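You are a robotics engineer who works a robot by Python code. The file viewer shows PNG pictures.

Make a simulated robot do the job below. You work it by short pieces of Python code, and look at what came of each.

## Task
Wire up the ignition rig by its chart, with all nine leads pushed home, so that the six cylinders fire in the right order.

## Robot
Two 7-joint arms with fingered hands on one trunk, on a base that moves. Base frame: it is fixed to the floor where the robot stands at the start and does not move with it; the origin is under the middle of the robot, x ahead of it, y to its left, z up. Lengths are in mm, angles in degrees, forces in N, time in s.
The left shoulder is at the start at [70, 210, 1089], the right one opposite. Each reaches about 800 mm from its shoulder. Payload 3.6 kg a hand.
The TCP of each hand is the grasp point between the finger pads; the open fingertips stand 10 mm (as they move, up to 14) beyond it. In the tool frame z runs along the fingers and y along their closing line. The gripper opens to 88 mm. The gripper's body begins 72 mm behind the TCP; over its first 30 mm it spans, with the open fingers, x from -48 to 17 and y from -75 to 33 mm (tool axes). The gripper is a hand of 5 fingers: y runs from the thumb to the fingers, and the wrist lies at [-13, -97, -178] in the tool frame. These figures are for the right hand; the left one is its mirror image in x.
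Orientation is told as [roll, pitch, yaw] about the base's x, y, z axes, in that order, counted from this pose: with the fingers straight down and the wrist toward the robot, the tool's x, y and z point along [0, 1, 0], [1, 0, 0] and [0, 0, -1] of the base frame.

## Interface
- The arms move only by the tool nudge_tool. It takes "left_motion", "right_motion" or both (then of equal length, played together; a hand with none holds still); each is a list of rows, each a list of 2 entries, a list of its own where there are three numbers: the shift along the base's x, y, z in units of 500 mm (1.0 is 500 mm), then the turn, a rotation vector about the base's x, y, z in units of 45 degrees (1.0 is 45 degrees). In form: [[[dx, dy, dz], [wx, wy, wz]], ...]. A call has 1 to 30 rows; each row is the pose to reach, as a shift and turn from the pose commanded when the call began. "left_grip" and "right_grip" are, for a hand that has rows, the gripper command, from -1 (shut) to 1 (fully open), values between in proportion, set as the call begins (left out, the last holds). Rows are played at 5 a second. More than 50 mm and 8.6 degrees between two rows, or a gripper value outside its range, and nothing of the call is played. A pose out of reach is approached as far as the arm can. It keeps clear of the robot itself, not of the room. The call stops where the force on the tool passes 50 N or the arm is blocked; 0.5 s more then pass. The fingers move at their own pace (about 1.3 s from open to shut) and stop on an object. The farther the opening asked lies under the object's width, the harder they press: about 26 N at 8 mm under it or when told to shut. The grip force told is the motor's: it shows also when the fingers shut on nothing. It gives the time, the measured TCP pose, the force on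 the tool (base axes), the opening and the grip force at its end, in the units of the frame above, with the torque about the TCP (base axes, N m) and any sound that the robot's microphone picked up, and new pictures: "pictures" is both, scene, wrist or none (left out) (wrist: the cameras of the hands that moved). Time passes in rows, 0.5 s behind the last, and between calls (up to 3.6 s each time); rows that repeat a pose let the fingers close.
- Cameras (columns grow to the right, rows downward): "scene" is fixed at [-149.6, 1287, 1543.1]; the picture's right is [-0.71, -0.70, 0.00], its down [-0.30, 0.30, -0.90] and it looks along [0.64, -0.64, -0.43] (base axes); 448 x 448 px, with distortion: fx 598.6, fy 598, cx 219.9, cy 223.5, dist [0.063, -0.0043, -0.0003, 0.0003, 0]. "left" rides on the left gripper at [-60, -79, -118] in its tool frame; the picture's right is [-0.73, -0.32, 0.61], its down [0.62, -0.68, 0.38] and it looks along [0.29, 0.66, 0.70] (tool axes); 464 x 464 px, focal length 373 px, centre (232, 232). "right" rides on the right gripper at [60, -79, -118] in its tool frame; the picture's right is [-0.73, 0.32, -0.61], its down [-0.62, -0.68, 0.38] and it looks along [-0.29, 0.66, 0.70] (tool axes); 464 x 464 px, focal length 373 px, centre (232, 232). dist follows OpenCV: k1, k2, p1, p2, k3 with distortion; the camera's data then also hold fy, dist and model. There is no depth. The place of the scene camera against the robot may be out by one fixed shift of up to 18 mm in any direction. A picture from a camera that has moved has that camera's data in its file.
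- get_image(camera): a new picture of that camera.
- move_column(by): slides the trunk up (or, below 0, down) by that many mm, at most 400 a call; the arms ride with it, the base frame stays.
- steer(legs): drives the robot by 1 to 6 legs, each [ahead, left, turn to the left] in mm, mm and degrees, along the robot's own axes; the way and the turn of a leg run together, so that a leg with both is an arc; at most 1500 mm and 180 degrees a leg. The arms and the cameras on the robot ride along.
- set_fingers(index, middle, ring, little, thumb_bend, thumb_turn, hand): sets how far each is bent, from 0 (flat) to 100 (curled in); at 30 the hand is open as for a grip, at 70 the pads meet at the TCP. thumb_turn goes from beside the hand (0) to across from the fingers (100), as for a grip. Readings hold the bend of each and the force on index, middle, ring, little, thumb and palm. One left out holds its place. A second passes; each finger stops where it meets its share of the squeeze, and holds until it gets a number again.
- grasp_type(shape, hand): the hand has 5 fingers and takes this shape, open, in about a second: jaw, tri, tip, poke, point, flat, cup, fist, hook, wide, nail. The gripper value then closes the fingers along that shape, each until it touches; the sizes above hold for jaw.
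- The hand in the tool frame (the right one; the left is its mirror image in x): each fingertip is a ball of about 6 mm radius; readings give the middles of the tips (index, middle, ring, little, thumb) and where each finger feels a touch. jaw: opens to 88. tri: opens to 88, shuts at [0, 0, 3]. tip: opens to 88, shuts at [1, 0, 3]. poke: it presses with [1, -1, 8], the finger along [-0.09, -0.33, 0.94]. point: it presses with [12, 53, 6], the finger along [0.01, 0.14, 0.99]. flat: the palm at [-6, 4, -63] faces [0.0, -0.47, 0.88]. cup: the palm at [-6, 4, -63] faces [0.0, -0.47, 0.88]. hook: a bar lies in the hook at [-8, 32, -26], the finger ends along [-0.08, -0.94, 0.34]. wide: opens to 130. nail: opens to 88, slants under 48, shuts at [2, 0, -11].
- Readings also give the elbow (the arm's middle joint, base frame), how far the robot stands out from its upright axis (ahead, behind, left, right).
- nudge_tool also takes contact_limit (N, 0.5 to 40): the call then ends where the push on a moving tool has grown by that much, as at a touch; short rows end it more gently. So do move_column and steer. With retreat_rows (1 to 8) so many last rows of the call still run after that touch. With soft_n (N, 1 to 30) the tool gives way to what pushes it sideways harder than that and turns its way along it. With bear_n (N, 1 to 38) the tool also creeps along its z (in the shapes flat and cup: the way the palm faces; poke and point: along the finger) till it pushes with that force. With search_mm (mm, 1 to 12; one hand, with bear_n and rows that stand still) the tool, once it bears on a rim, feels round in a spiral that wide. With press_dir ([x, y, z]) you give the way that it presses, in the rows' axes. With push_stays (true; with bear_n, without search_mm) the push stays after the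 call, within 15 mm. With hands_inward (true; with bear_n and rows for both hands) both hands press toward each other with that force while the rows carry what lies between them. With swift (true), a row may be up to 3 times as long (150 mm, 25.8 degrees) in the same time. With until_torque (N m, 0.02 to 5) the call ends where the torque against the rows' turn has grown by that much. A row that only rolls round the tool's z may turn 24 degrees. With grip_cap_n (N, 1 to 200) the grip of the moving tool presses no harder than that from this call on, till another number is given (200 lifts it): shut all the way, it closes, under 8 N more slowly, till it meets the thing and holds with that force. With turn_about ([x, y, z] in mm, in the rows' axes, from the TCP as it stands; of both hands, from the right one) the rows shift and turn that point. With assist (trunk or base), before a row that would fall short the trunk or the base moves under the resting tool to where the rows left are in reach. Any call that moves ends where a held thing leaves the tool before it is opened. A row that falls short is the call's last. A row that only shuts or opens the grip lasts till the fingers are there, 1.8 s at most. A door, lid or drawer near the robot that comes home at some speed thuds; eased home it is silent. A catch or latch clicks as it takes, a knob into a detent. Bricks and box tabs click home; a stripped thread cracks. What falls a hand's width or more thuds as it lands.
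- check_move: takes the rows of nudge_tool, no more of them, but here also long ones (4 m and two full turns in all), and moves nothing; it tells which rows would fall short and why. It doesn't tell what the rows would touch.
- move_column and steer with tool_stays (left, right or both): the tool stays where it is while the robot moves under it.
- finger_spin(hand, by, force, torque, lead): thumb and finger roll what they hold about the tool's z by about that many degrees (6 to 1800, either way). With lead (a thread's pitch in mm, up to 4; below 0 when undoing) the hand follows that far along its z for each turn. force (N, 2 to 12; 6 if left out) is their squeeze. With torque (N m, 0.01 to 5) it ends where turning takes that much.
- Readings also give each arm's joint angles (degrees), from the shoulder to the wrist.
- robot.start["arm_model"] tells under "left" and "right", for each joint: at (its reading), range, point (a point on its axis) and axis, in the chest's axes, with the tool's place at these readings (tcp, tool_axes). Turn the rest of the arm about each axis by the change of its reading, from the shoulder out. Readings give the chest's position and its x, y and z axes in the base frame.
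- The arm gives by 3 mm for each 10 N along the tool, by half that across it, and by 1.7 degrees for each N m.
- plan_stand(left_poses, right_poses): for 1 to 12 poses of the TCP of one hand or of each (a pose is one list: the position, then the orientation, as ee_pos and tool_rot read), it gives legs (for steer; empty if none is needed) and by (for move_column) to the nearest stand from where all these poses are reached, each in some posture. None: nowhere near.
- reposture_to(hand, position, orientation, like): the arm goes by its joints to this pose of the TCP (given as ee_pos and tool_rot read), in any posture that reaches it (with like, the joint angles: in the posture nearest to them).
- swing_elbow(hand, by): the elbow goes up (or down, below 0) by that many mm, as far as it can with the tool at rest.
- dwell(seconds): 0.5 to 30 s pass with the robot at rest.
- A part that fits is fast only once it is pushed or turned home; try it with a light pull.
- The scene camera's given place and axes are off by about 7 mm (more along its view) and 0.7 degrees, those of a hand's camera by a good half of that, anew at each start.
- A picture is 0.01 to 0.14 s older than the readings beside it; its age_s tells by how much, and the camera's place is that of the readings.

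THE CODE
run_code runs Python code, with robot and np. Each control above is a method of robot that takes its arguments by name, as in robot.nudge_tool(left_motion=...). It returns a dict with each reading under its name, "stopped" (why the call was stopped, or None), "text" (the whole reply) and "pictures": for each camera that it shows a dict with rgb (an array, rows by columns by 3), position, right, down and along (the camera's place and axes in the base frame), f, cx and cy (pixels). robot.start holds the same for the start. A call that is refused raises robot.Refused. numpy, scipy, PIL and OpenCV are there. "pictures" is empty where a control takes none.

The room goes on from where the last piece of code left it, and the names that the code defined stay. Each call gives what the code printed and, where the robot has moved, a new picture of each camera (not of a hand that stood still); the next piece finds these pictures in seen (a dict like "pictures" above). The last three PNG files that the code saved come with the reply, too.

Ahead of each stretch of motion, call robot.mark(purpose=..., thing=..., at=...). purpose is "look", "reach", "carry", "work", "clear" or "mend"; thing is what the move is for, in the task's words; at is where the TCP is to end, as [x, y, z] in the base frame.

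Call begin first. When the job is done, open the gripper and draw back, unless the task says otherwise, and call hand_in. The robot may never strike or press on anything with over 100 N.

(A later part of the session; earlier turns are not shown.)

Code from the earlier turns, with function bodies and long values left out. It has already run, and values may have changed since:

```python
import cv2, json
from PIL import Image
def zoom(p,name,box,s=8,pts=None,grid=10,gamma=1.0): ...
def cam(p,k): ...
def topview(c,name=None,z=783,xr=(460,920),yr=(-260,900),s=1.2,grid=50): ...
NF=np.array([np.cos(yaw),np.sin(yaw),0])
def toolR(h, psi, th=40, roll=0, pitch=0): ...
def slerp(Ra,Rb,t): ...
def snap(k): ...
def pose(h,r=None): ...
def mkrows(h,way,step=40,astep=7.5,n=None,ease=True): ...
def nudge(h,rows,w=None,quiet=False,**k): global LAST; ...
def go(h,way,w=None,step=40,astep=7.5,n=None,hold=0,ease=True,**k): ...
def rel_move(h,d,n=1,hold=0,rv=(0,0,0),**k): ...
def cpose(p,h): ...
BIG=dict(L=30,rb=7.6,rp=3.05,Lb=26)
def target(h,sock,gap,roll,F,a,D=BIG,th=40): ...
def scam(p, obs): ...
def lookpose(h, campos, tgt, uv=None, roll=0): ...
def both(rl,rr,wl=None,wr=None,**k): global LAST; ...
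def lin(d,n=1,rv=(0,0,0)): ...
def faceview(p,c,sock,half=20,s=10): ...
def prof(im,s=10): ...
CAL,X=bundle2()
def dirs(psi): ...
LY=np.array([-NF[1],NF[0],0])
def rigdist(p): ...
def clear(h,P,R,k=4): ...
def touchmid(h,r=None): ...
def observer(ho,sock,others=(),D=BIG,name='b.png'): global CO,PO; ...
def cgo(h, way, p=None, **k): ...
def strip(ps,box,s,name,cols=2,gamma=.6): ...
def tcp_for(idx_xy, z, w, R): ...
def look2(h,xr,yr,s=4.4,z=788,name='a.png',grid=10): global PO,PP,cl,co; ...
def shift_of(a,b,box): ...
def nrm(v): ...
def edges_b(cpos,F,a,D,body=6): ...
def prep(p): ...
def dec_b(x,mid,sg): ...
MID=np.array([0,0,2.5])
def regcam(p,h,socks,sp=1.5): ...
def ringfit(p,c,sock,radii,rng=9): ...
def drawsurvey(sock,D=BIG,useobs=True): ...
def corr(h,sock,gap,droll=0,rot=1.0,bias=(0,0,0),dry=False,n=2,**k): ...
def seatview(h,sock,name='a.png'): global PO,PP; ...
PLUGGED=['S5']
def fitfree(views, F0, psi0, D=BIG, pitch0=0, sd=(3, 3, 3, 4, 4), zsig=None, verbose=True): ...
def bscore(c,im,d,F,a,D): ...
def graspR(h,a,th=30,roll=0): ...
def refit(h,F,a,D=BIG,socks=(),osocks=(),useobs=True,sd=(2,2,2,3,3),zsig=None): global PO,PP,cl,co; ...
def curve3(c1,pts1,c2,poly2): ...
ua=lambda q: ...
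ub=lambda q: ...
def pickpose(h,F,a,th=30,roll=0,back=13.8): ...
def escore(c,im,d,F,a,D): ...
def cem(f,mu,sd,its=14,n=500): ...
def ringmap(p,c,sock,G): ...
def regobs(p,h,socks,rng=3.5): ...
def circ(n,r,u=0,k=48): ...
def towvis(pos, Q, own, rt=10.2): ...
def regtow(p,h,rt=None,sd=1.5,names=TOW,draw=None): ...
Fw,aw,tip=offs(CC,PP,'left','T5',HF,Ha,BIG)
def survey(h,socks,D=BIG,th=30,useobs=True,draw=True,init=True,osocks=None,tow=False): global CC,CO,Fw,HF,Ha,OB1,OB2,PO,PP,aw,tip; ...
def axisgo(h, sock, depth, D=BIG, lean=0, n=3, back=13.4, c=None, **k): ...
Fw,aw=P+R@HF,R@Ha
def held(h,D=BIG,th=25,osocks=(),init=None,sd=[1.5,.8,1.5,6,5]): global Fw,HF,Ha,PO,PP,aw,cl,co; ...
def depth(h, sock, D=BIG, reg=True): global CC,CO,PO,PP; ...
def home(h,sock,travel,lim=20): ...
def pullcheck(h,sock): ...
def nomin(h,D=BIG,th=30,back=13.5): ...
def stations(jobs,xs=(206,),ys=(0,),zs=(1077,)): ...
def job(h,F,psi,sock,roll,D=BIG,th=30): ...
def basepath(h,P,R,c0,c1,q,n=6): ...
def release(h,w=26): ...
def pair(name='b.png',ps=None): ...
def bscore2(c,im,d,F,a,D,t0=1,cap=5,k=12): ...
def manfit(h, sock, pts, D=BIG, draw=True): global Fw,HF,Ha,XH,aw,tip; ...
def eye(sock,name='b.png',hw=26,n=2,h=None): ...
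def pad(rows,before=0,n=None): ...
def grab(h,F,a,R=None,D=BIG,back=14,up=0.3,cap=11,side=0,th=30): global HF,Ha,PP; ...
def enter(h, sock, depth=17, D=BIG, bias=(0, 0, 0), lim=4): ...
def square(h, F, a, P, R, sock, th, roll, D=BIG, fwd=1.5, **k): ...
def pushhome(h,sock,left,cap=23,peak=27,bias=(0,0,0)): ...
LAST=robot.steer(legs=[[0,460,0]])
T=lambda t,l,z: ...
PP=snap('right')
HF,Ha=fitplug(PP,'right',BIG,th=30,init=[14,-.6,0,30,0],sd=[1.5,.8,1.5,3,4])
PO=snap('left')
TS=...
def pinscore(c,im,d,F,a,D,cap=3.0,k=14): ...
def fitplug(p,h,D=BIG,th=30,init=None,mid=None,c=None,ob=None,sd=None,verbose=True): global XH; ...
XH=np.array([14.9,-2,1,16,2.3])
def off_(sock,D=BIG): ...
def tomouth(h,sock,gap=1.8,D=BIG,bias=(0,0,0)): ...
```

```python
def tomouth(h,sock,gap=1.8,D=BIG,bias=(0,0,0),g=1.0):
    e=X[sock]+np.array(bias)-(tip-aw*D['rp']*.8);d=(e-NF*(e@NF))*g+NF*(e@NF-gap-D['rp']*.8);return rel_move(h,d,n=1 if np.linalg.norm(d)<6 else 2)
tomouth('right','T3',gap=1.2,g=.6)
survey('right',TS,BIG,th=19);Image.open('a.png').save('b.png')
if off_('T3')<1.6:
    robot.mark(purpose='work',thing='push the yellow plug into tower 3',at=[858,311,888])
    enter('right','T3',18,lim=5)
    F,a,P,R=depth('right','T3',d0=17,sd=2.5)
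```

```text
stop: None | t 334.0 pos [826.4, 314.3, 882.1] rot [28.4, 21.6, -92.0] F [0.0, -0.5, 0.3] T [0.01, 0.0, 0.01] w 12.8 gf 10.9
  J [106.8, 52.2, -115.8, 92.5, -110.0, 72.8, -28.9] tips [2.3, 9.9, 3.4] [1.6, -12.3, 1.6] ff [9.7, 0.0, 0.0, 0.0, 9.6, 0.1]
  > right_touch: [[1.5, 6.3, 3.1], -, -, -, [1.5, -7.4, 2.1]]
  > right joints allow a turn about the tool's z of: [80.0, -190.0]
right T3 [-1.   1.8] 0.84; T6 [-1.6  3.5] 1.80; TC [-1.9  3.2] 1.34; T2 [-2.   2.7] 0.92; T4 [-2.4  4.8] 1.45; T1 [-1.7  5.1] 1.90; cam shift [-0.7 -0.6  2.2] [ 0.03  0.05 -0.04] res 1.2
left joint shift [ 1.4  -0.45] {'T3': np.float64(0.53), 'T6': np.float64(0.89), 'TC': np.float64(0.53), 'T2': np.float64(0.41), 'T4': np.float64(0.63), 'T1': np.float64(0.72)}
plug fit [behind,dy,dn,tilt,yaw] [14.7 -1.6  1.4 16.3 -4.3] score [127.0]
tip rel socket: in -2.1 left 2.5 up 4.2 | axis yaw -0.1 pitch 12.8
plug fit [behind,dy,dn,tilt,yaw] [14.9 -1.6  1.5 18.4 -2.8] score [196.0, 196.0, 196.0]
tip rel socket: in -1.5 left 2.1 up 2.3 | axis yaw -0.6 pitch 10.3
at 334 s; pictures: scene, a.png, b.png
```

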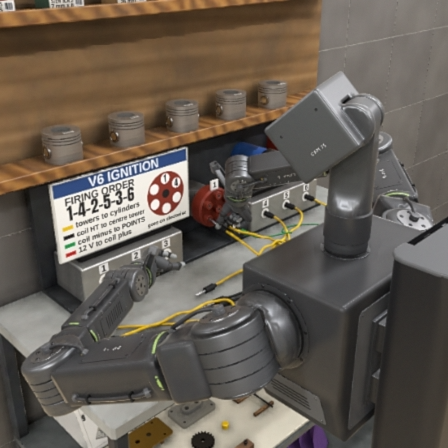

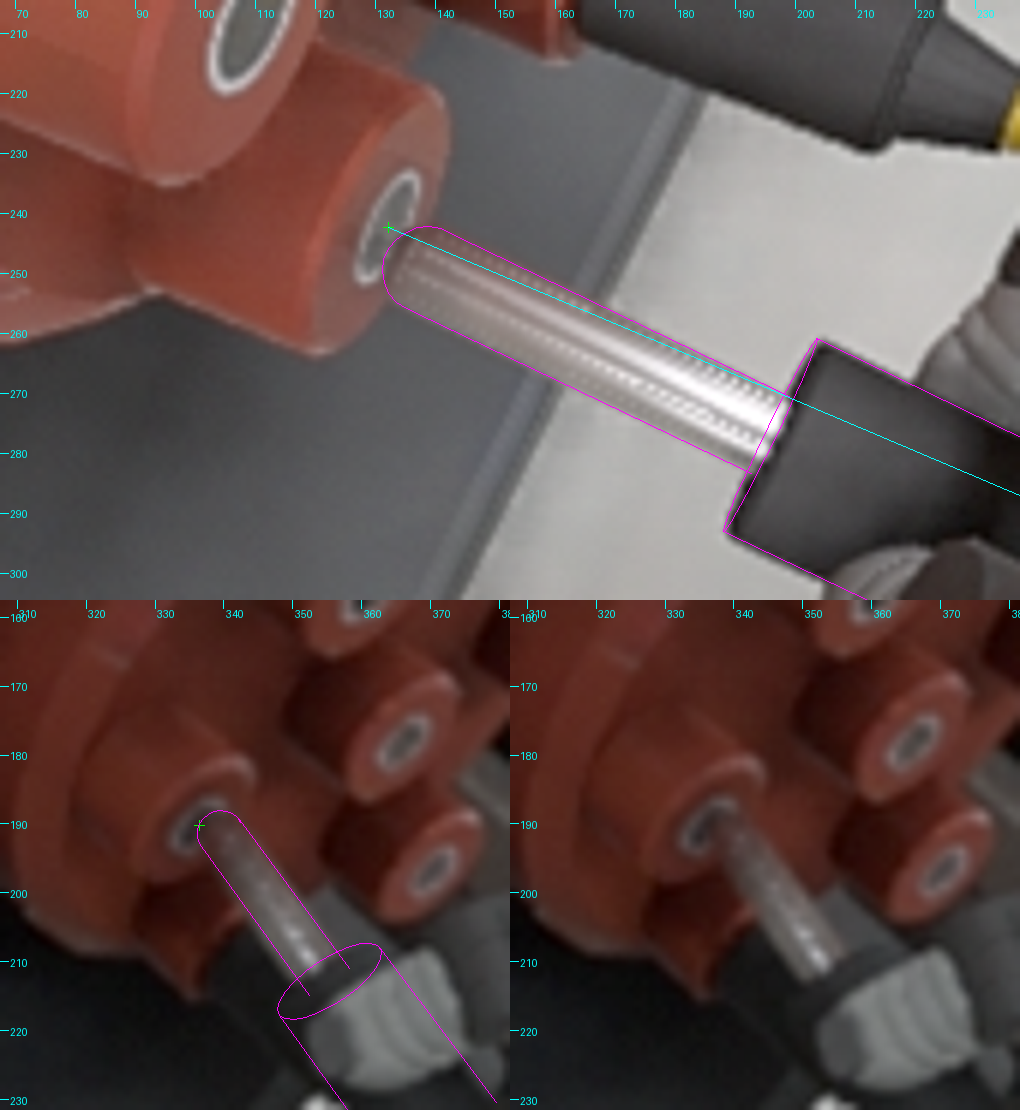

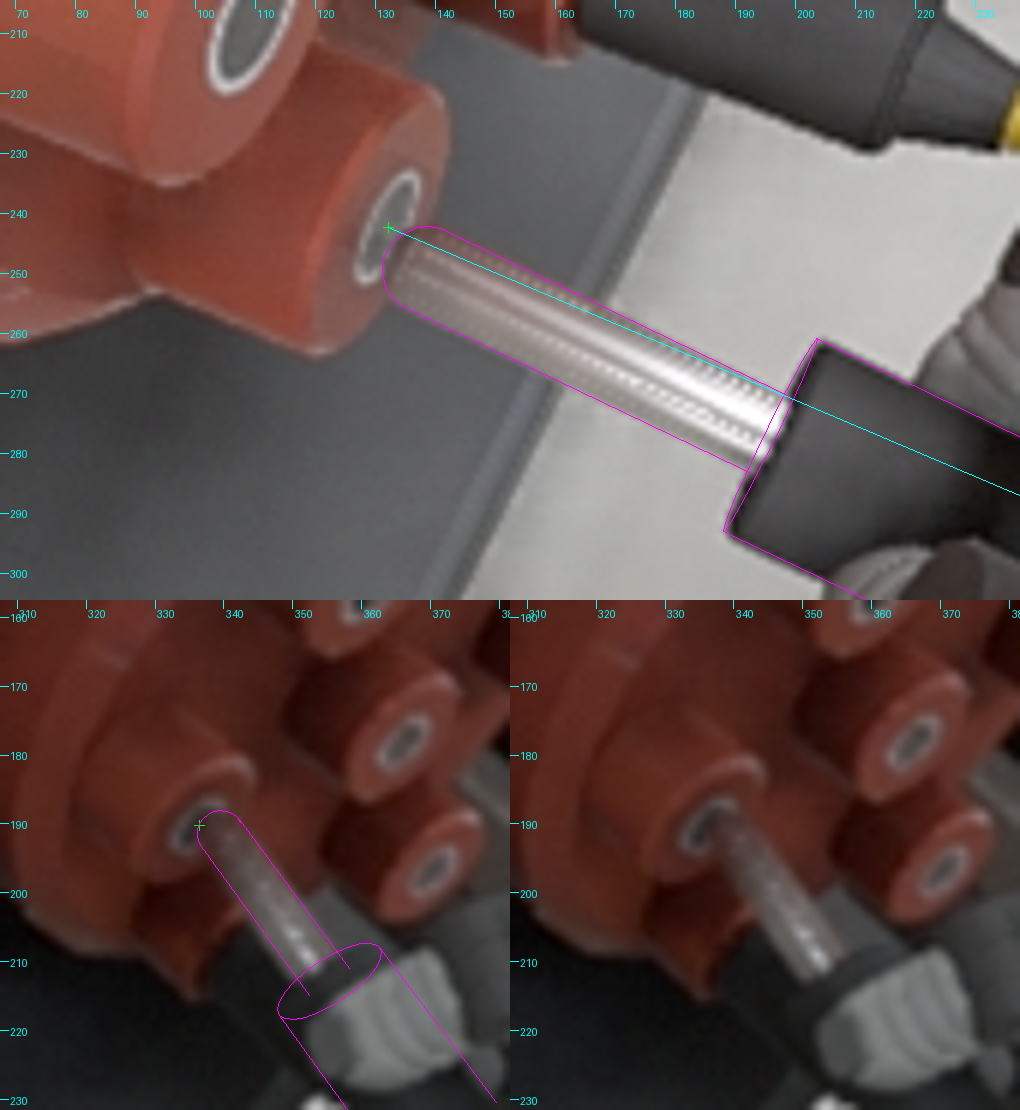

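```python
robot.mark(purpose='work',thing='push the yellow plug into tower 3',at=[858,311,888])
survey('right',TS,BIG,th=19,draw=False)
enter('right','T3',18,lim=4)
seatview('right','T3')
```

```text
right T3 [-0.9  2.1] 0.79; T6 [-1.5  3.8] 1.83; TC [-1.8  3.4] 1.39; T2 [-1.9  2.8] 0.91; T4 [-2.3  5. ] 1.51; T1 [-1.5  5.3] 1.95; cam shift [-0.6 -0.7  2.2] [ 0.03  0.04 -0.04] res 1.2
left joint shift [ 1.4  -0.45] {'T3': np.float64(0.52), 'T6': np.float64(0.89), 'TC': np.float64(0.55), 'T2': np.float64(0.41), 'T4': np.float64(0.65), 'T1': np.float64(0.7)}
plug fit [behind,dy,dn,tilt,yaw] [14.7 -1.7  1.3 16.2 -4.2] score [128.8]
tip rel socket: in -2.0 left 2.4 up 4.3 | axis yaw -0.1 pitch 12.9
plug fit [behind,dy,dn,tilt,yaw] [14.9 -1.6  1.5 18.3 -2.9] score [198.0, 198.1, 198.1]
tip rel socket: in -1.3 left 2.0 up 2.3 | axis yaw -0.6 pitch 10.4
stop: stopped in row 8 (right hand): the force on the tool changed by as much as was asked; the commanded pose now lies on the row's line, as far along as the tool got | t 336.4 pos [839.0, 311.3, 886.9] rot [28.3, 21.5, -92.0] F [2.9, 0.3, -0.7] T [-0.04, -0.02, 0.01] w 12.4 gf 11.1
  J [106.2, 50.5, -114.9, 88.3, -108.8, 72.4, -31.5] tips [2.3, 9.9, 3.4] [2.1, -11.9, 1.8] ff [9.3, 0.0, 0.1, 0.0, 9.4, 0.1]
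  > right_touch: [[1.6, 7.2, 3.3], -, -, -, [2.0, -8.1, 2.7]]
  > right joints allow a turn about the tool's z of: [70.0, -190.0]
  > stopped in row 8 (right hand): the force on the tool changed by as much as was asked; the commanded pose now lies on the row's line, as far along as the tool got
at 336 s; pictures: scene, right, a.png
```

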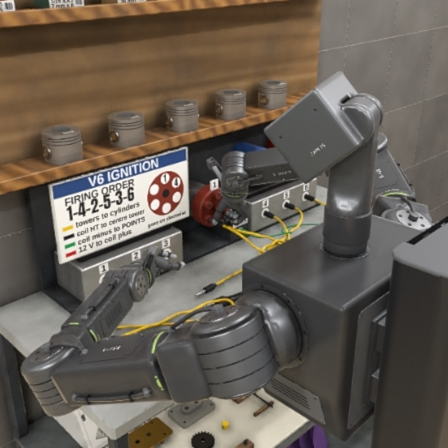

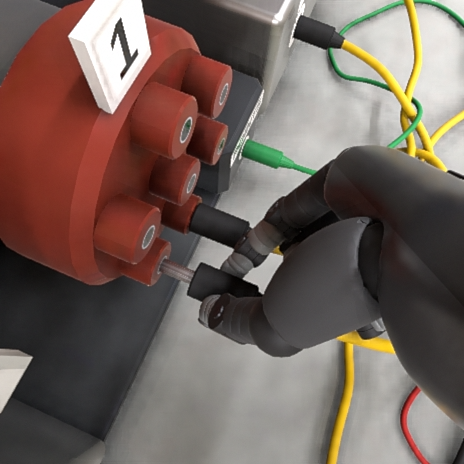

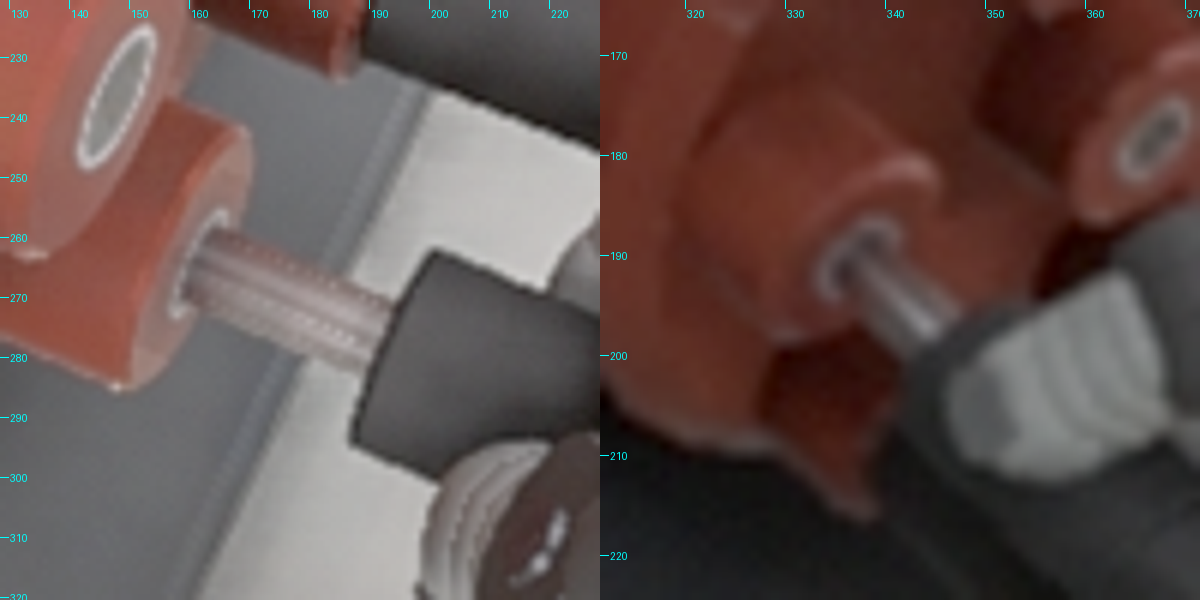

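```python
F,a,P,R=depth('right','T3',d0=15.5,sd=1.5);Image.open('a.png').save('b.png')
dep=30+(F-X['T3'])@NF
if 12<dep<20:
    square('right',F,a,P,R,'T3',32,22,fwd=2.5,contact_limit=9)
    print(pushhome('right','T3',30-dep-1.5))
```

```text
left joint shift [0.65 0.4 ] {'T3': np.float64(0.49)}
right T3 [-0.8  0.4] 0.60; cam shift [-0.2 -0.3  0. ] [-0.  0. -0.] res 0.0
depth 15.4 yaw 1.0 pitch 3.3
body centre in tool [ 1.8 -1.4  5. ] axis [ 0.9  -0.03  0.43]
square: shift [2.4 0.5 1.7] turn [ 0.4 -3.4 -1.7] [(10, 'pip1', 'tow'), (10, 'pip2', 'plugT5'), (13, 'pip3', 'plugT5')]
stop: None | t 337.4 pos [842.3, 311.2, 888.1] rot [32.0, 22.1, -92.5] F [-1.8, -0.9, -1.5] T [-0.02, 0.03, 0.03] w 12.4 gf 11.1
  J [106.0, 51.3, -114.9, 90.4, -112.0, 71.2, -26.4] tips [2.3, 9.9, 3.4] [0.9, -10.7, 1.5] ff [10.3, 0.0, 0.1, 0.0, 9.3, 0.0]
  > right_touch: [[2.2, 7.2, 2.6], -, -, -, [-0.1, -7.5, 2.9]]
  > right joints allow a turn about the tool's z of: [90.0, -70.0]
stop: None | t 339.4 pos [858.8, 309.3, 889.5] rot [31.9, 22.1, -92.7] F [-13.2, 0.5, -0.3] T [-0.01, 0.06, -0.05] w 8.5 gf 23.1
  J [104.4, 48.1, -114.1, 84.0, -110.5, 70.0, -29.4] tips [-0.3, 11.3, 3.6] [-1.2, -10.8, 1.9] ff [22.0, 0.1, 0.0, 0.0, 21.5, 0.0]
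  > right_touch: [[-0.2, 8.7, 3.0], -, -, -, [-0.5, -7.4, 2.3]]
  > right joints allow a turn about the tool's z of: [70.0, -70.0]
  > heard: snap
True
at 339 s; pictures: scene, right, b.png, a.png
```

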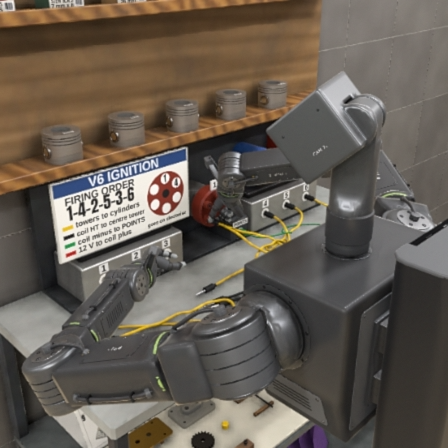

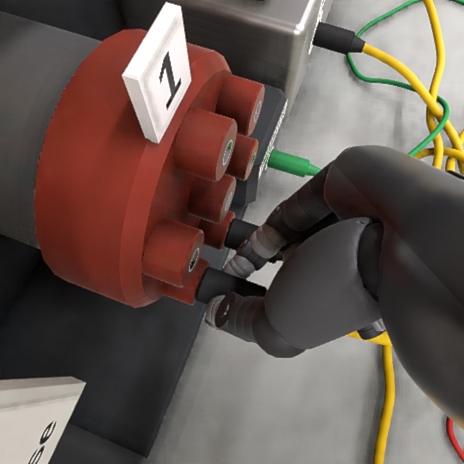

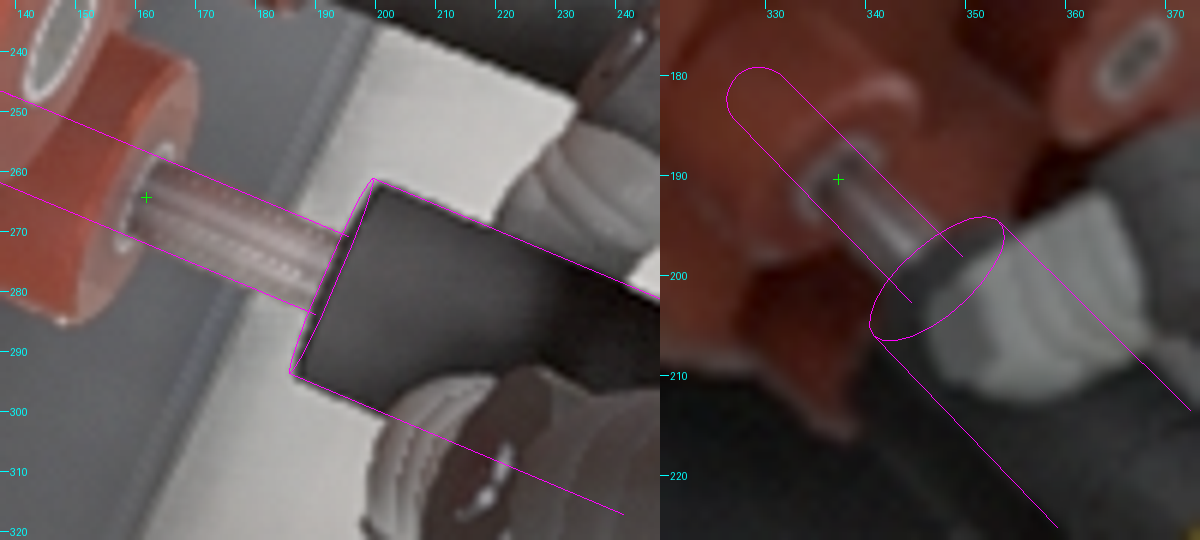

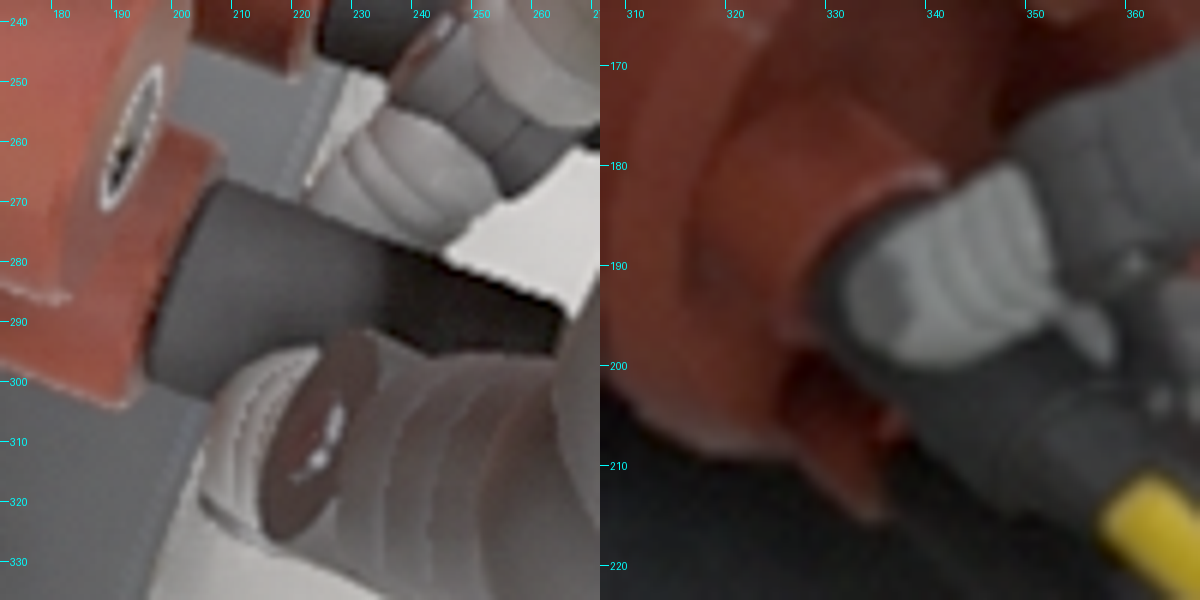

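```python
pullcheck('right','T3');seatview('right','T3');PLUGGED.append('T3')
co=cam(PO,'left');topview(co,'b.png',z=788.2,xr=(690,800),yr=(380,510),s=6,grid=10)
```

```text
stop: None | t 340.7 pos [856.3, 311.1, 888.4] rot [32.0, 22.1, -92.3] F [0.8, -0.8, -2.0] T [-0.05, -0.01, 0.02] w 8.5 gf 22.5
  J [104.9, 49.1, -114.1, 86.2, -111.3, 70.4, -28.3] tips [0.9, 9.9, 3.3] [1.9, -10.1, 2.1] ff [21.7, 0.1, 0.0, 0.0, 19.7, 0.1]
  > right_touch: [[1.1, 8.3, 2.8], -, -, -, [0.7, -7.3, 2.5]]
  > right joints allow a turn about the tool's z of: [70.0, -70.0]
pull 0.8 N
at 341 s; pictures: scene, a.png, b.png
```

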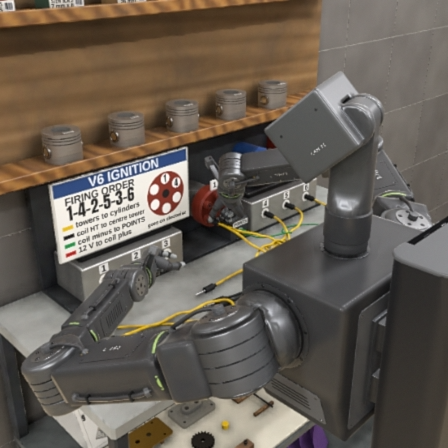

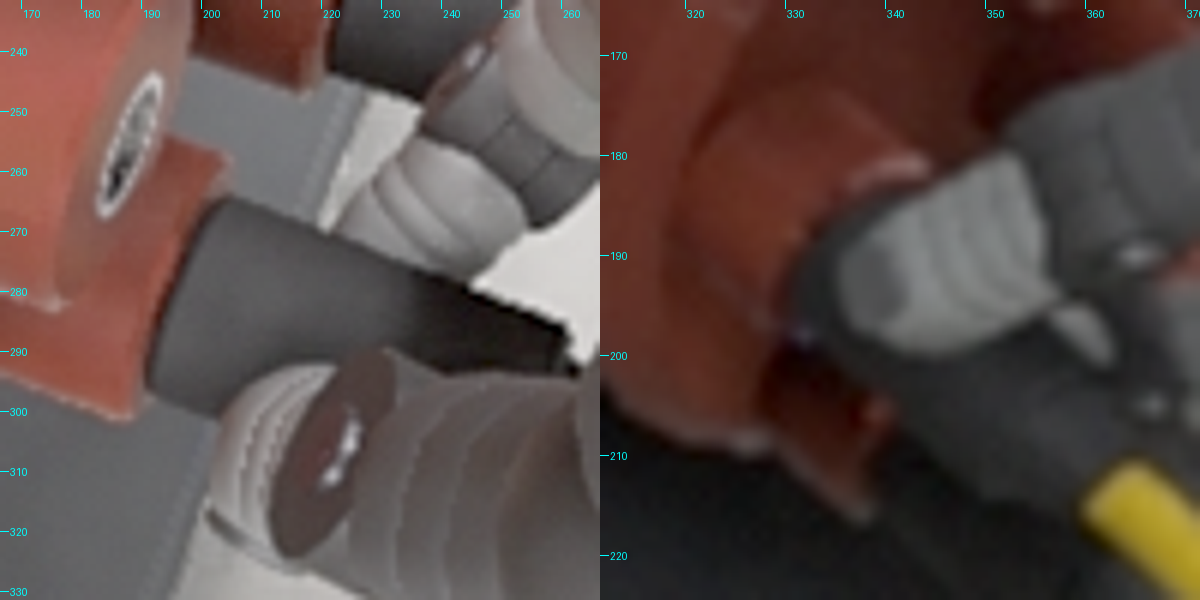

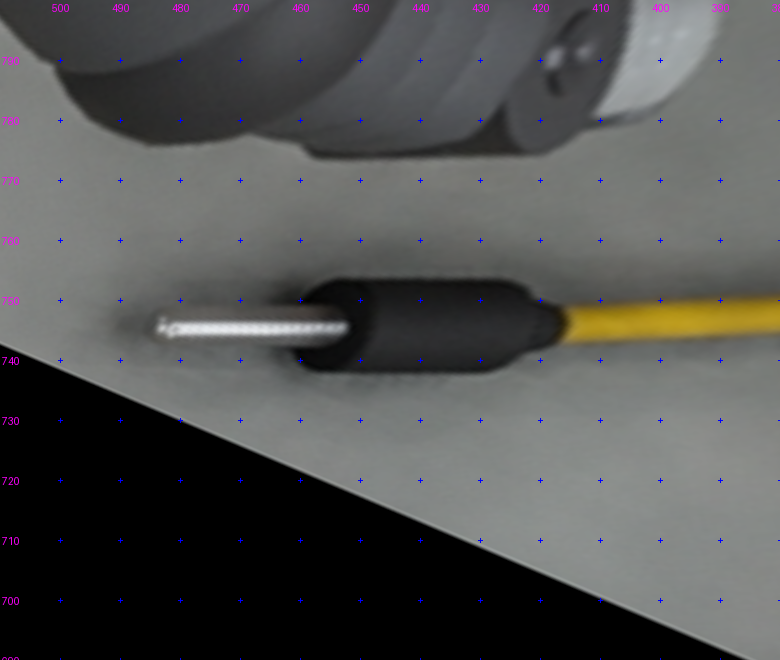

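```python
def pullcheck(h,sock):
    robot.mark(purpose='work',thing='light pull on the plug in '+sock,at=(X[sock]-NF*14).round().tolist())
    f=float(max(-(np.array(LAST[h+'_wrist_force'])@NF),0));L=f*0.45+4.6
    ks=(list(np.linspace(0,max(L-5,0),3)[1:]) if f>4 else [])+[L-3.3,L-1.6,L]
    r=nudge(h,[[(-NF*k/500).tolist(),[0,0,0]] for k in ks],contact_limit=f+4.5,quiet=True)
    print('pull %.1f N'%(np.array(r[h+'_wrist_force'])@NF),r['stopped'] is not None,r[h+'_ee_pos'],[l for l in r['text'].split('\n') if 'heard' in l])
rel_move('right',-NF*2.2,n=2,contact_limit=4);seatview('right','T3','b.png')
if np.array(LAST['right_wrist_force'])@NF>2 or LAST['stopped']:
    C2=np.array([745.8,454,788.2]);aC2=dirs(90)[0];Pk,Rk=pickpose('right',C2,aC2,30);P,R=pose('right')
    wr=[(P-R[:,2]*35,R),(np.array([795,365,930.]),slerp(R,Rk,.4)),(np.array([752,435,880.]),slerp(R,Rk,.92)),(Pk+[0,0,40],Rk),(Pk+[0,0,20],Rk)]
    PoL,RoL=lookpose('left',np.array([700,760,950.]),[835,450,830],roll=15);print(PoL.round(),clear('left',PoL,RoL,2))
    rr=mkrows('right',wr);rl=pad(mkrows('left',[(PoL,RoL)],n=7),0,len(rr));t=robot.check_move(left_motion=rl,right_motion=rr)['text'];print(t[:100])
    if 'fall short' not in t:
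        robot.mark(purpose='clear',thing='plug in tower 3',at=wr[0][0].round().tolist());release('right',21)
        robot.mark(purpose='reach',thing='yellow lead for cylinder 3, second plug',at=Pk.round().tolist())
        rr=mkrows('right',wr);both(pad(rl[:7],0,len(rr)),rr,wr=24)
        C2,aC2=refit('right',C2,aC2,useobs=False,zsig=.3)
```

```text
stop: stopped in row 2 (right hand): the force on the tool changed by as much as was asked; the commanded pose now lies on the row's line, as far along as the tool got | t 341.9 pos [855.9, 311.4, 888.3] rot [32.3, 22.0, -92.4] F [2.0, -1.5, -3.0] T [-0.03, 0.06, 0.02] w 8.5 gf 22.6
  J [104.9, 49.1, -114.0, 86.3, -111.3, 70.4, -28.2] tips [0.9, 9.9, 3.3] [1.9, -10.1, 2.1] ff [21.6, 0.1, 0.0, 0.0, 19.4, 0.0]
  > right_touch: [[0.7, 8.2, 3.0], -, -, -, [2.2, -7.5, 1.9]]
  > right joints allow a turn about the tool's z of: [70.0, -70.0]
  > stopped in row 2 (right hand): the force on the tool changed by as much as was asked; the commanded pose now lies on the row's line, as far along as the tool got
[757. 653. 854.] [(47, 'pip4', 'table'), (49, 'k4', 'table')]
every row is in reach
left fingertips at the last pose, as now bent (base frame): [[776.0, 645.0, 85
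stop: None | t 348.4 pos [756.1, 653.3, 854.8] rot [-68.6, -2.0, -15.2] F [-0.4, 0.6, -0.5] T [-0.01, 0.0, -0.03] w 28.2 gf 0.1
  J [50.8, 40.6, -63.1, 92.5, 113.1, -26.1, 20.3] tips [-0.2, 19.5, 3.3] [0.0, -19.7, 2.4] ff [0.0, 0.0, 0.0, 0.0, 0.0, 0.1]
  > left joints allow a turn about the tool's z of: [70.0, -120.0]
  > right joints allow a turn about the tool's z of: [130.0, -10.0]
stop: None | t 348.4 pos [746.6, 439.4, 810.3] rot [29.8, 0.4, 0.4] F [0.3, 0.3, 0.5] T [0.04, 0.01, -0.04] w 23.2 gf 0.0
  J [99.9, 62.6, -122.4, 108.9, -116.4, 22.5, -106.5] tips [-0.4, 17.7, 4.1] [-0.6, -17.7, 2.0] ff [0.0, 0.0, 0.0, 0.0, 0.1, 0.1]
  > left joints allow a turn about the tool's z of: [70.0, -120.0]
  > right joints allow a turn about the tool's z of: [130.0, -10.0]
plug at [745.3 454.7 788.1  88.2  -0.2] score 101.8
body centre in tool [-9.6 -3.1 21. ] axis [0.87 0.04 0.5 ]
at 348 s; pictures: scene, right, left, b.png, a.png
```

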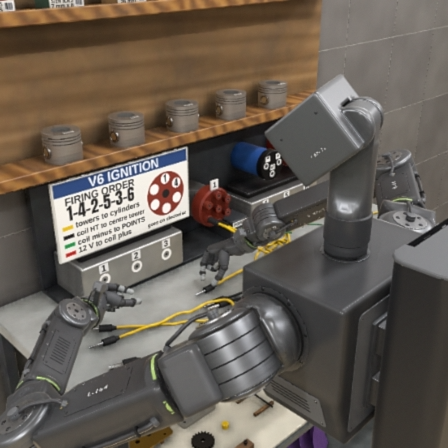

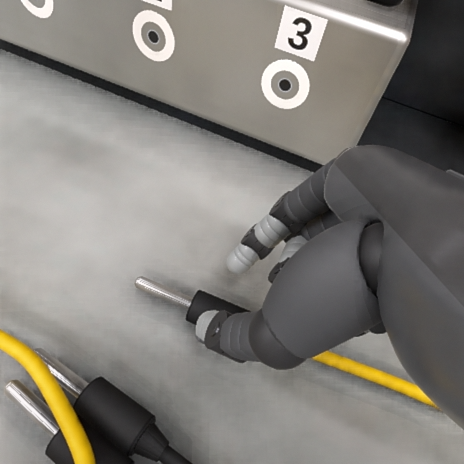

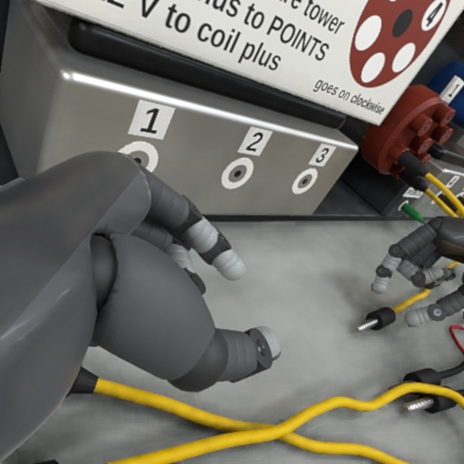

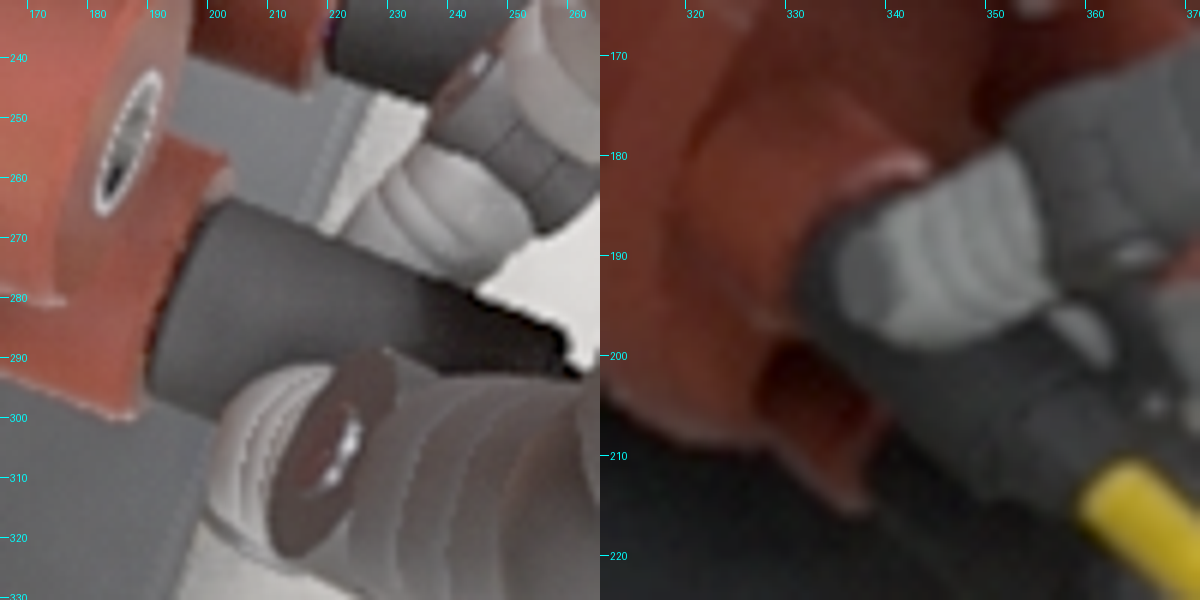

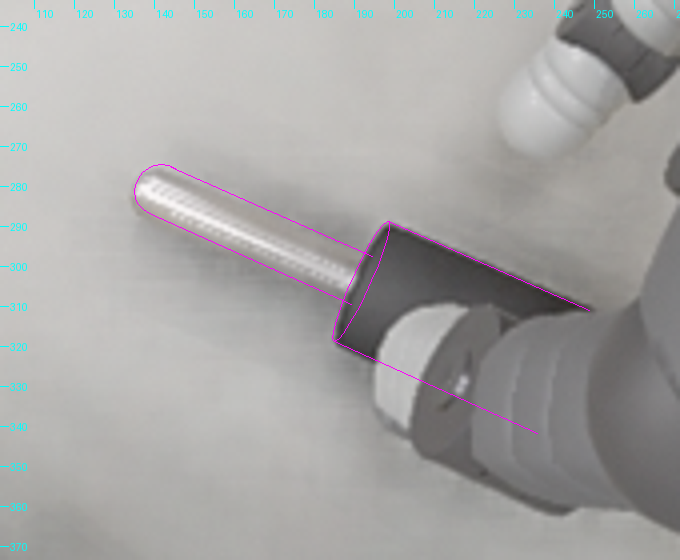

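```python
def gripok(h,fmin=6):
    f=LAST[h+'_finger forces'];return min(f[0],f[4])>fmin and LAST[h+'_gripper_width']>3
if grab('right',C2,aC2,up=.8) and gripok('right'):
    P,R=pose('right');Pt,Rt=target('right','S3',13,38,HF,Ha,BIG,30)
    way=[(P+[0,0,12],R),(P+[12,3,42],slerp(R,Rt,.18)),(Pt-NF*22+[0,-3,8],slerp(R,Rt,.85)),(Pt,Rt)]
    robot.mark(purpose='carry',thing='yellow lead for cylinder 3, second plug to socket 3',at=Pt.round().tolist())
    cgo('right',way,p=PP,step=25,astep=7)
    survey('right',['S3','S2'],BIG,th=30,osocks=['S3']);pair()
```

```text
down: True [744.5, 440.0, 790.4] [-0.3, -0.4, 0.8] []
stop: None | t 351.9 pos [744.0, 439.6, 790.7] rot [29.8, 0.0, -1.9] F [-0.4, 0.9, 0.7] T [-0.02, -0.02, 0.0] w 9.2 gf 4.2
  J [93.6, 63.0, -118.5, 109.5, -127.9, 23.6, -96.6] tips [0.9, 9.7, 2.5] [1.0, -13.0, 2.2] ff [5.1, 0.0, 0.1, 0.0, 5.4, 0.1]
  > right_touch: [[1.0, 6.3, 3.6], -, -, -, [0.1, -8.8, 2.9]]
  > right joints allow a turn about the tool's z of: [140.0, -20.0]
plug fit [behind,dy,dn,tilt,yaw] [12.9 -2.2  1.9 29.6 -2.1] score [97.4]
at 352 s; pictures: scene, right, a.png
```

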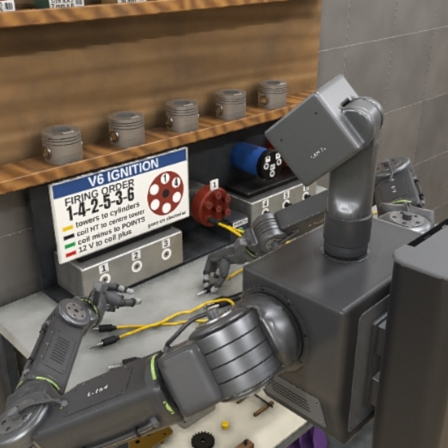

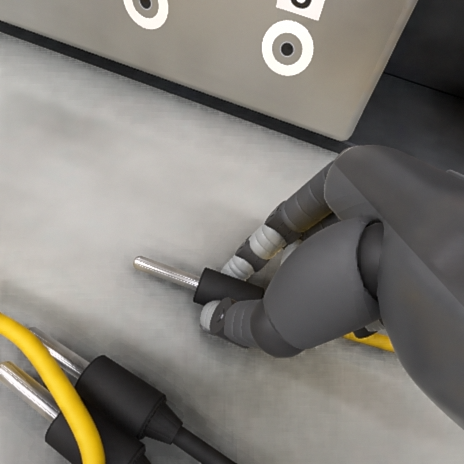

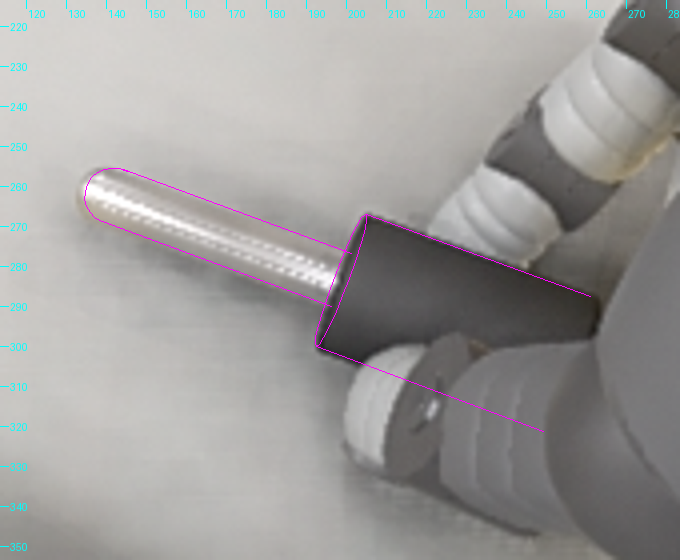

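```python
P,R=pose('right');Pt,Rt=target('right','S3',13,38,HF,Ha,BIG,30)
way=[(P+[0,0,10],R),(P+[12,3,38],slerp(R,Rt,.18)),(Pt-NF*22+[0,-3,6],slerp(R,Rt,.85)),(Pt,Rt)]
robot.mark(purpose='carry',thing='yellow lead for cylinder 3, second plug to socket 3',at=Pt.round().tolist())
cgo('right',way,p=PP,step=22,astep=6.5)
survey('right',['S3','S2'],BIG,th=30,osocks=['S3']);pair()
```

```text
stop: None | t 355.9 pos [819.2, 456.8, 841.8] rot [27.7, 37.8, -95.2] F [-0.3, -2.1, -0.6] T [0.03, 0.0, 0.09] w 7.8 gf 7.1
  J [92.7, 43.2, -101.7, 95.3, -109.9, 71.0, -10.5] tips [1.9, 10.9, 3.9] [-2.1, -12.7, 2.5] ff [6.7, 0.0, 0.0, 0.0, 6.0, 0.1]
  > right_touch: [[-0.6, 7.9, 3.0], -, -, -, [-0.3, -7.5, 2.6]]
  > right joints allow a turn about the tool's z of: [360.0, -60.0]
right S3 [-0.5 -1. ] 1.71; S2 [ 0.4 -2.5] 1.33; cam shift [-0.7  0.2  1.1] [ 0.03  0.   -0.03] res 0.3
left joint shift [ 2.1  -0.05] {'S3': np.float64(1.61)}
plug fit [behind,dy,dn,tilt,yaw] [ 12.2  -1.4   2.2  45.3 -22.3] score [77.4]
tip rel socket: in -19.5 left 16.1 up 2.2 | axis yaw 25.1 pitch 0.6
plug fit [behind,dy,dn,tilt,yaw] [ 12.1  -1.6   2.1  42.6 -23.4] score [153.4, 153.7, 153.4]
tip rel socket: in -19.3 left 15.6 up 4.3 | axis yaw 24.3 pitch 3.3
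at 356 s; pictures: scene, right, a.png, b.png
```

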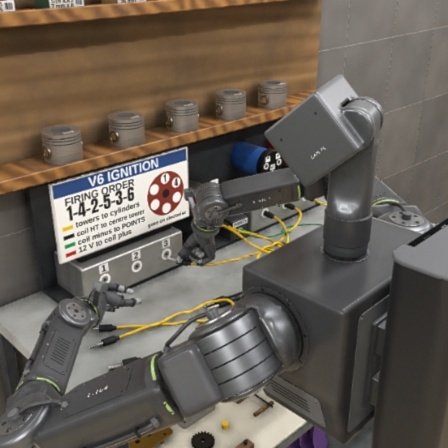

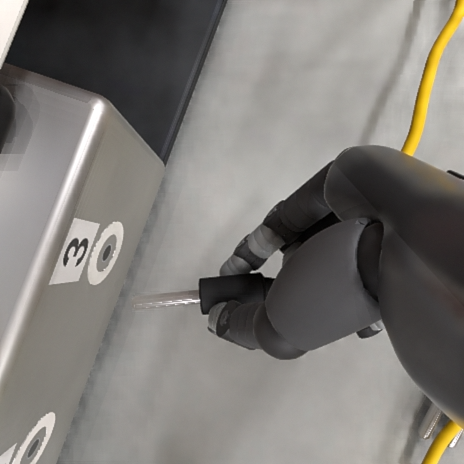

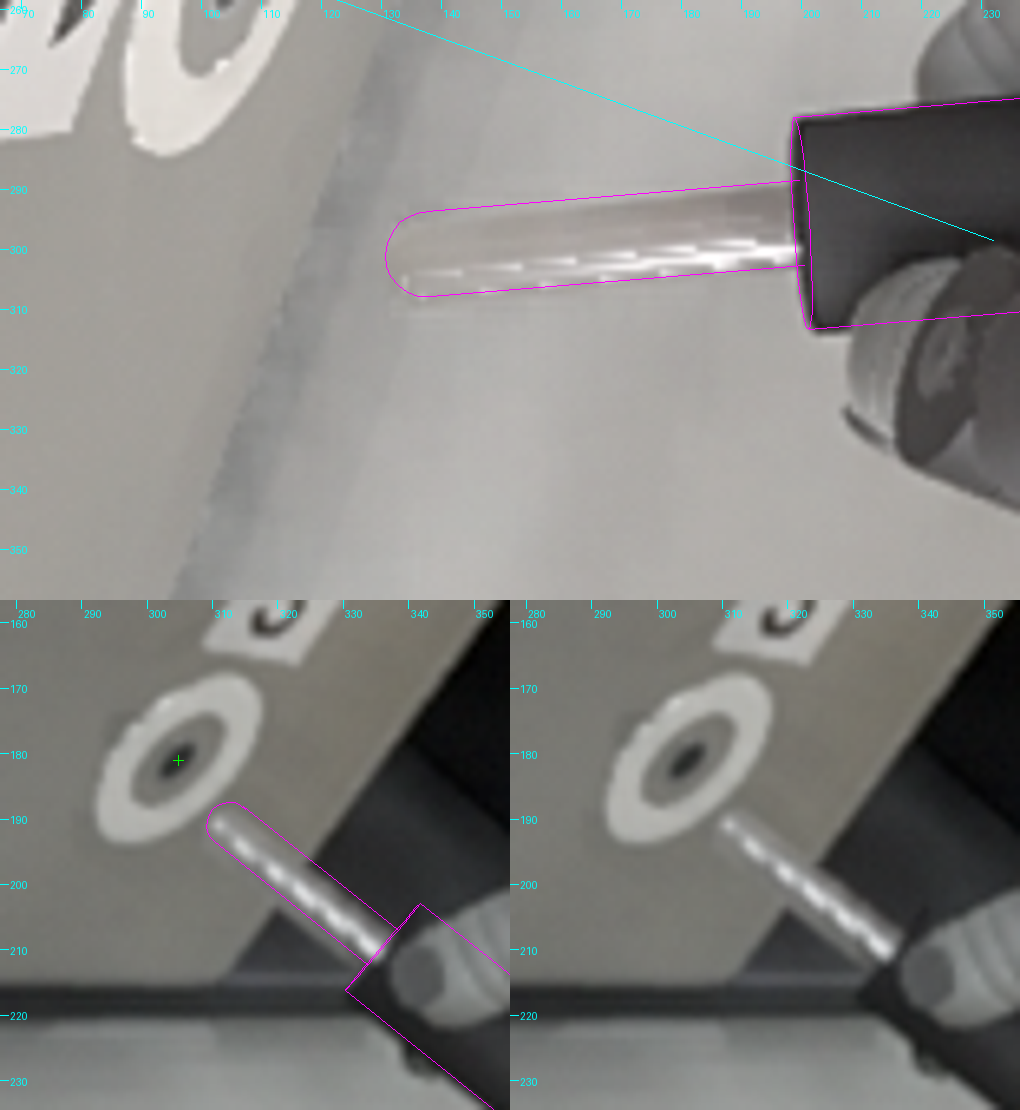

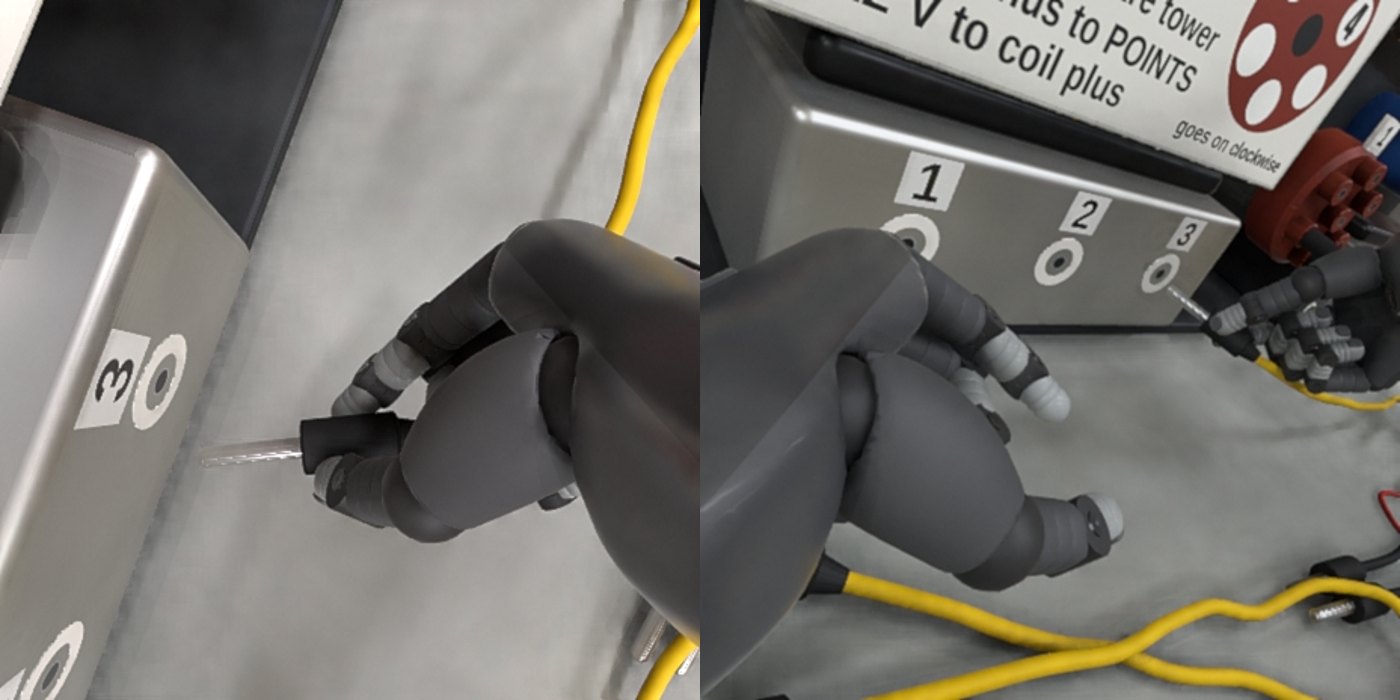

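```python
PS=snap('scene');zoom(PS,'a.png',(170,195,330,290),8)
PO=snap('left');zoom(PO,'b.png',(340,130,464,400),4,gamma=.6)
r=robot.dwell(seconds=0.5) if False else None
print(robot.get_image(camera='right')['text'][:100])
```

```text
taken
at 356 s; pictures: a.png, b.png
```

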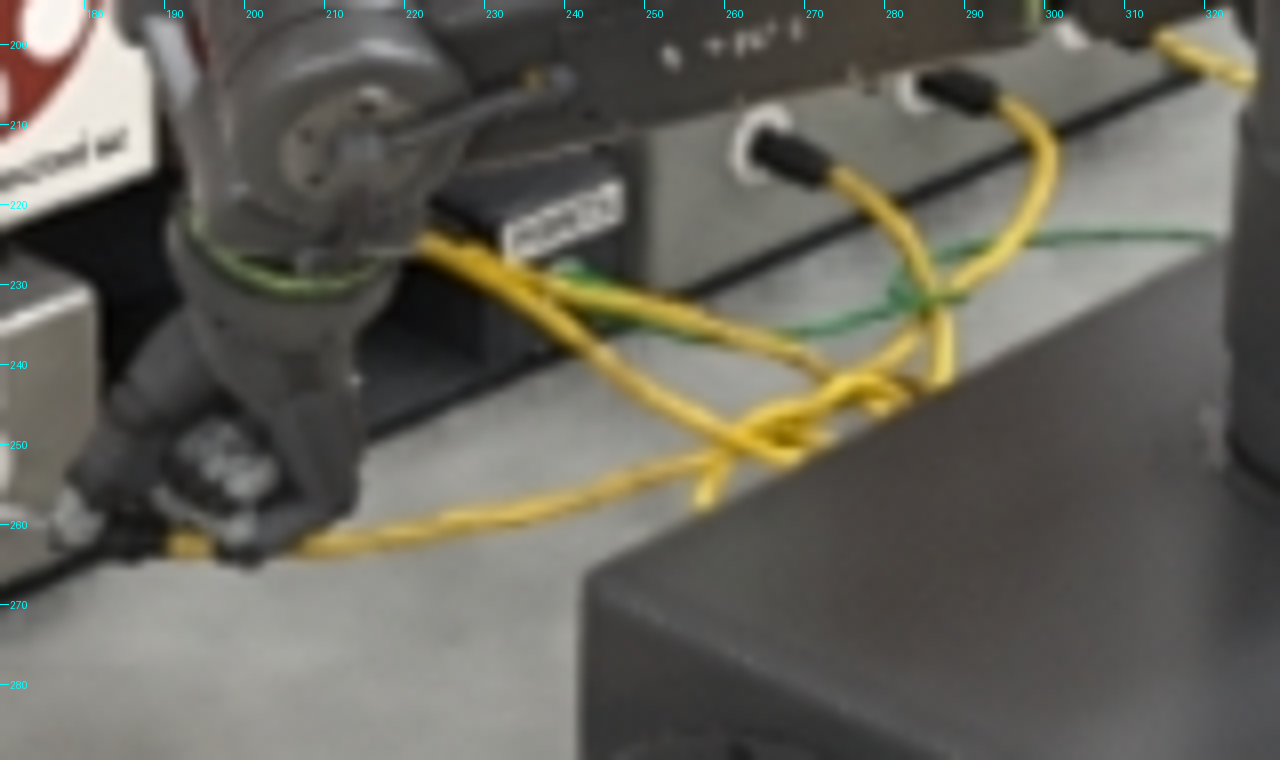

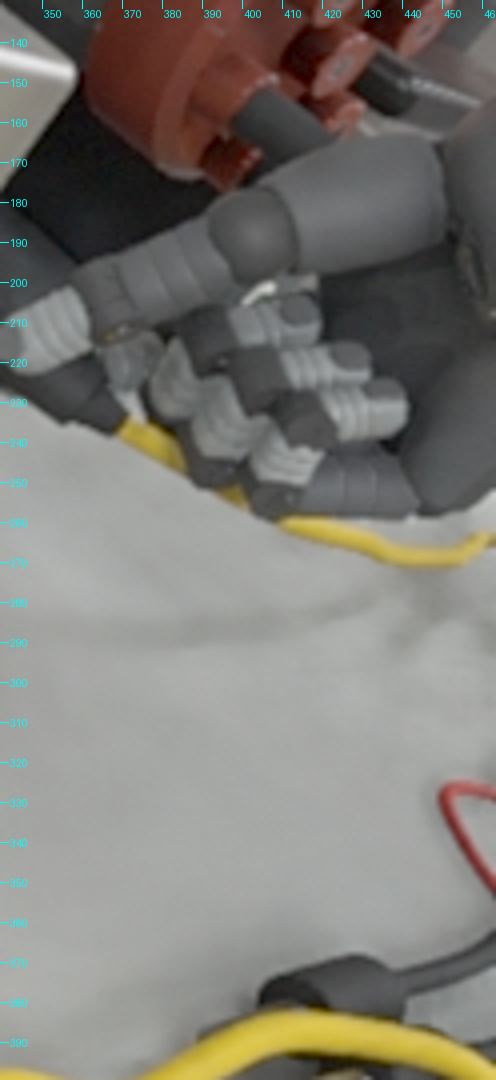

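```python
robot.mark(purpose='mend',thing='draw slack of the lead for cylinder 3 out of the tangle',at=[822,505,842])
P,R=pose('right');Rn=toolR('right',30,36,30)
go('right',[(P+[2,18,0],slerp(R,Rn,.6)),(P+[5,48,2],Rn)],step=9,astep=5,contact_limit=5)
PS=snap('scene');zoom(PS,'a.png',(150,195,330,300),7);PP=snap('right');PO=snap('left');pair()
```

```text
stop: None | t 359.1 pos [824.4, 504.0, 842.1] rot [36.2, 30.1, -60.2] F [-0.7, -0.9, 0.3] T [-0.01, -0.01, 0.04] w 7.9 gf 4.8
  J [91.8, 42.4, -102.7, 97.0, -116.3, 59.2, -35.1] tips [0.1, 11.6, 3.6] [-4.1, -11.1, 2.0] ff [8.1, 0.0, 0.0, 0.0, 6.8, 0.1]
  > right_touch: [[-0.7, 8.1, 2.3], -, -, -, [-1.5, -6.6, 2.2]]
  > right joints allow a turn about the tool's z of: [90.0, -190.0]
at 360 s; pictures: scene, right, a.png, b.png
```

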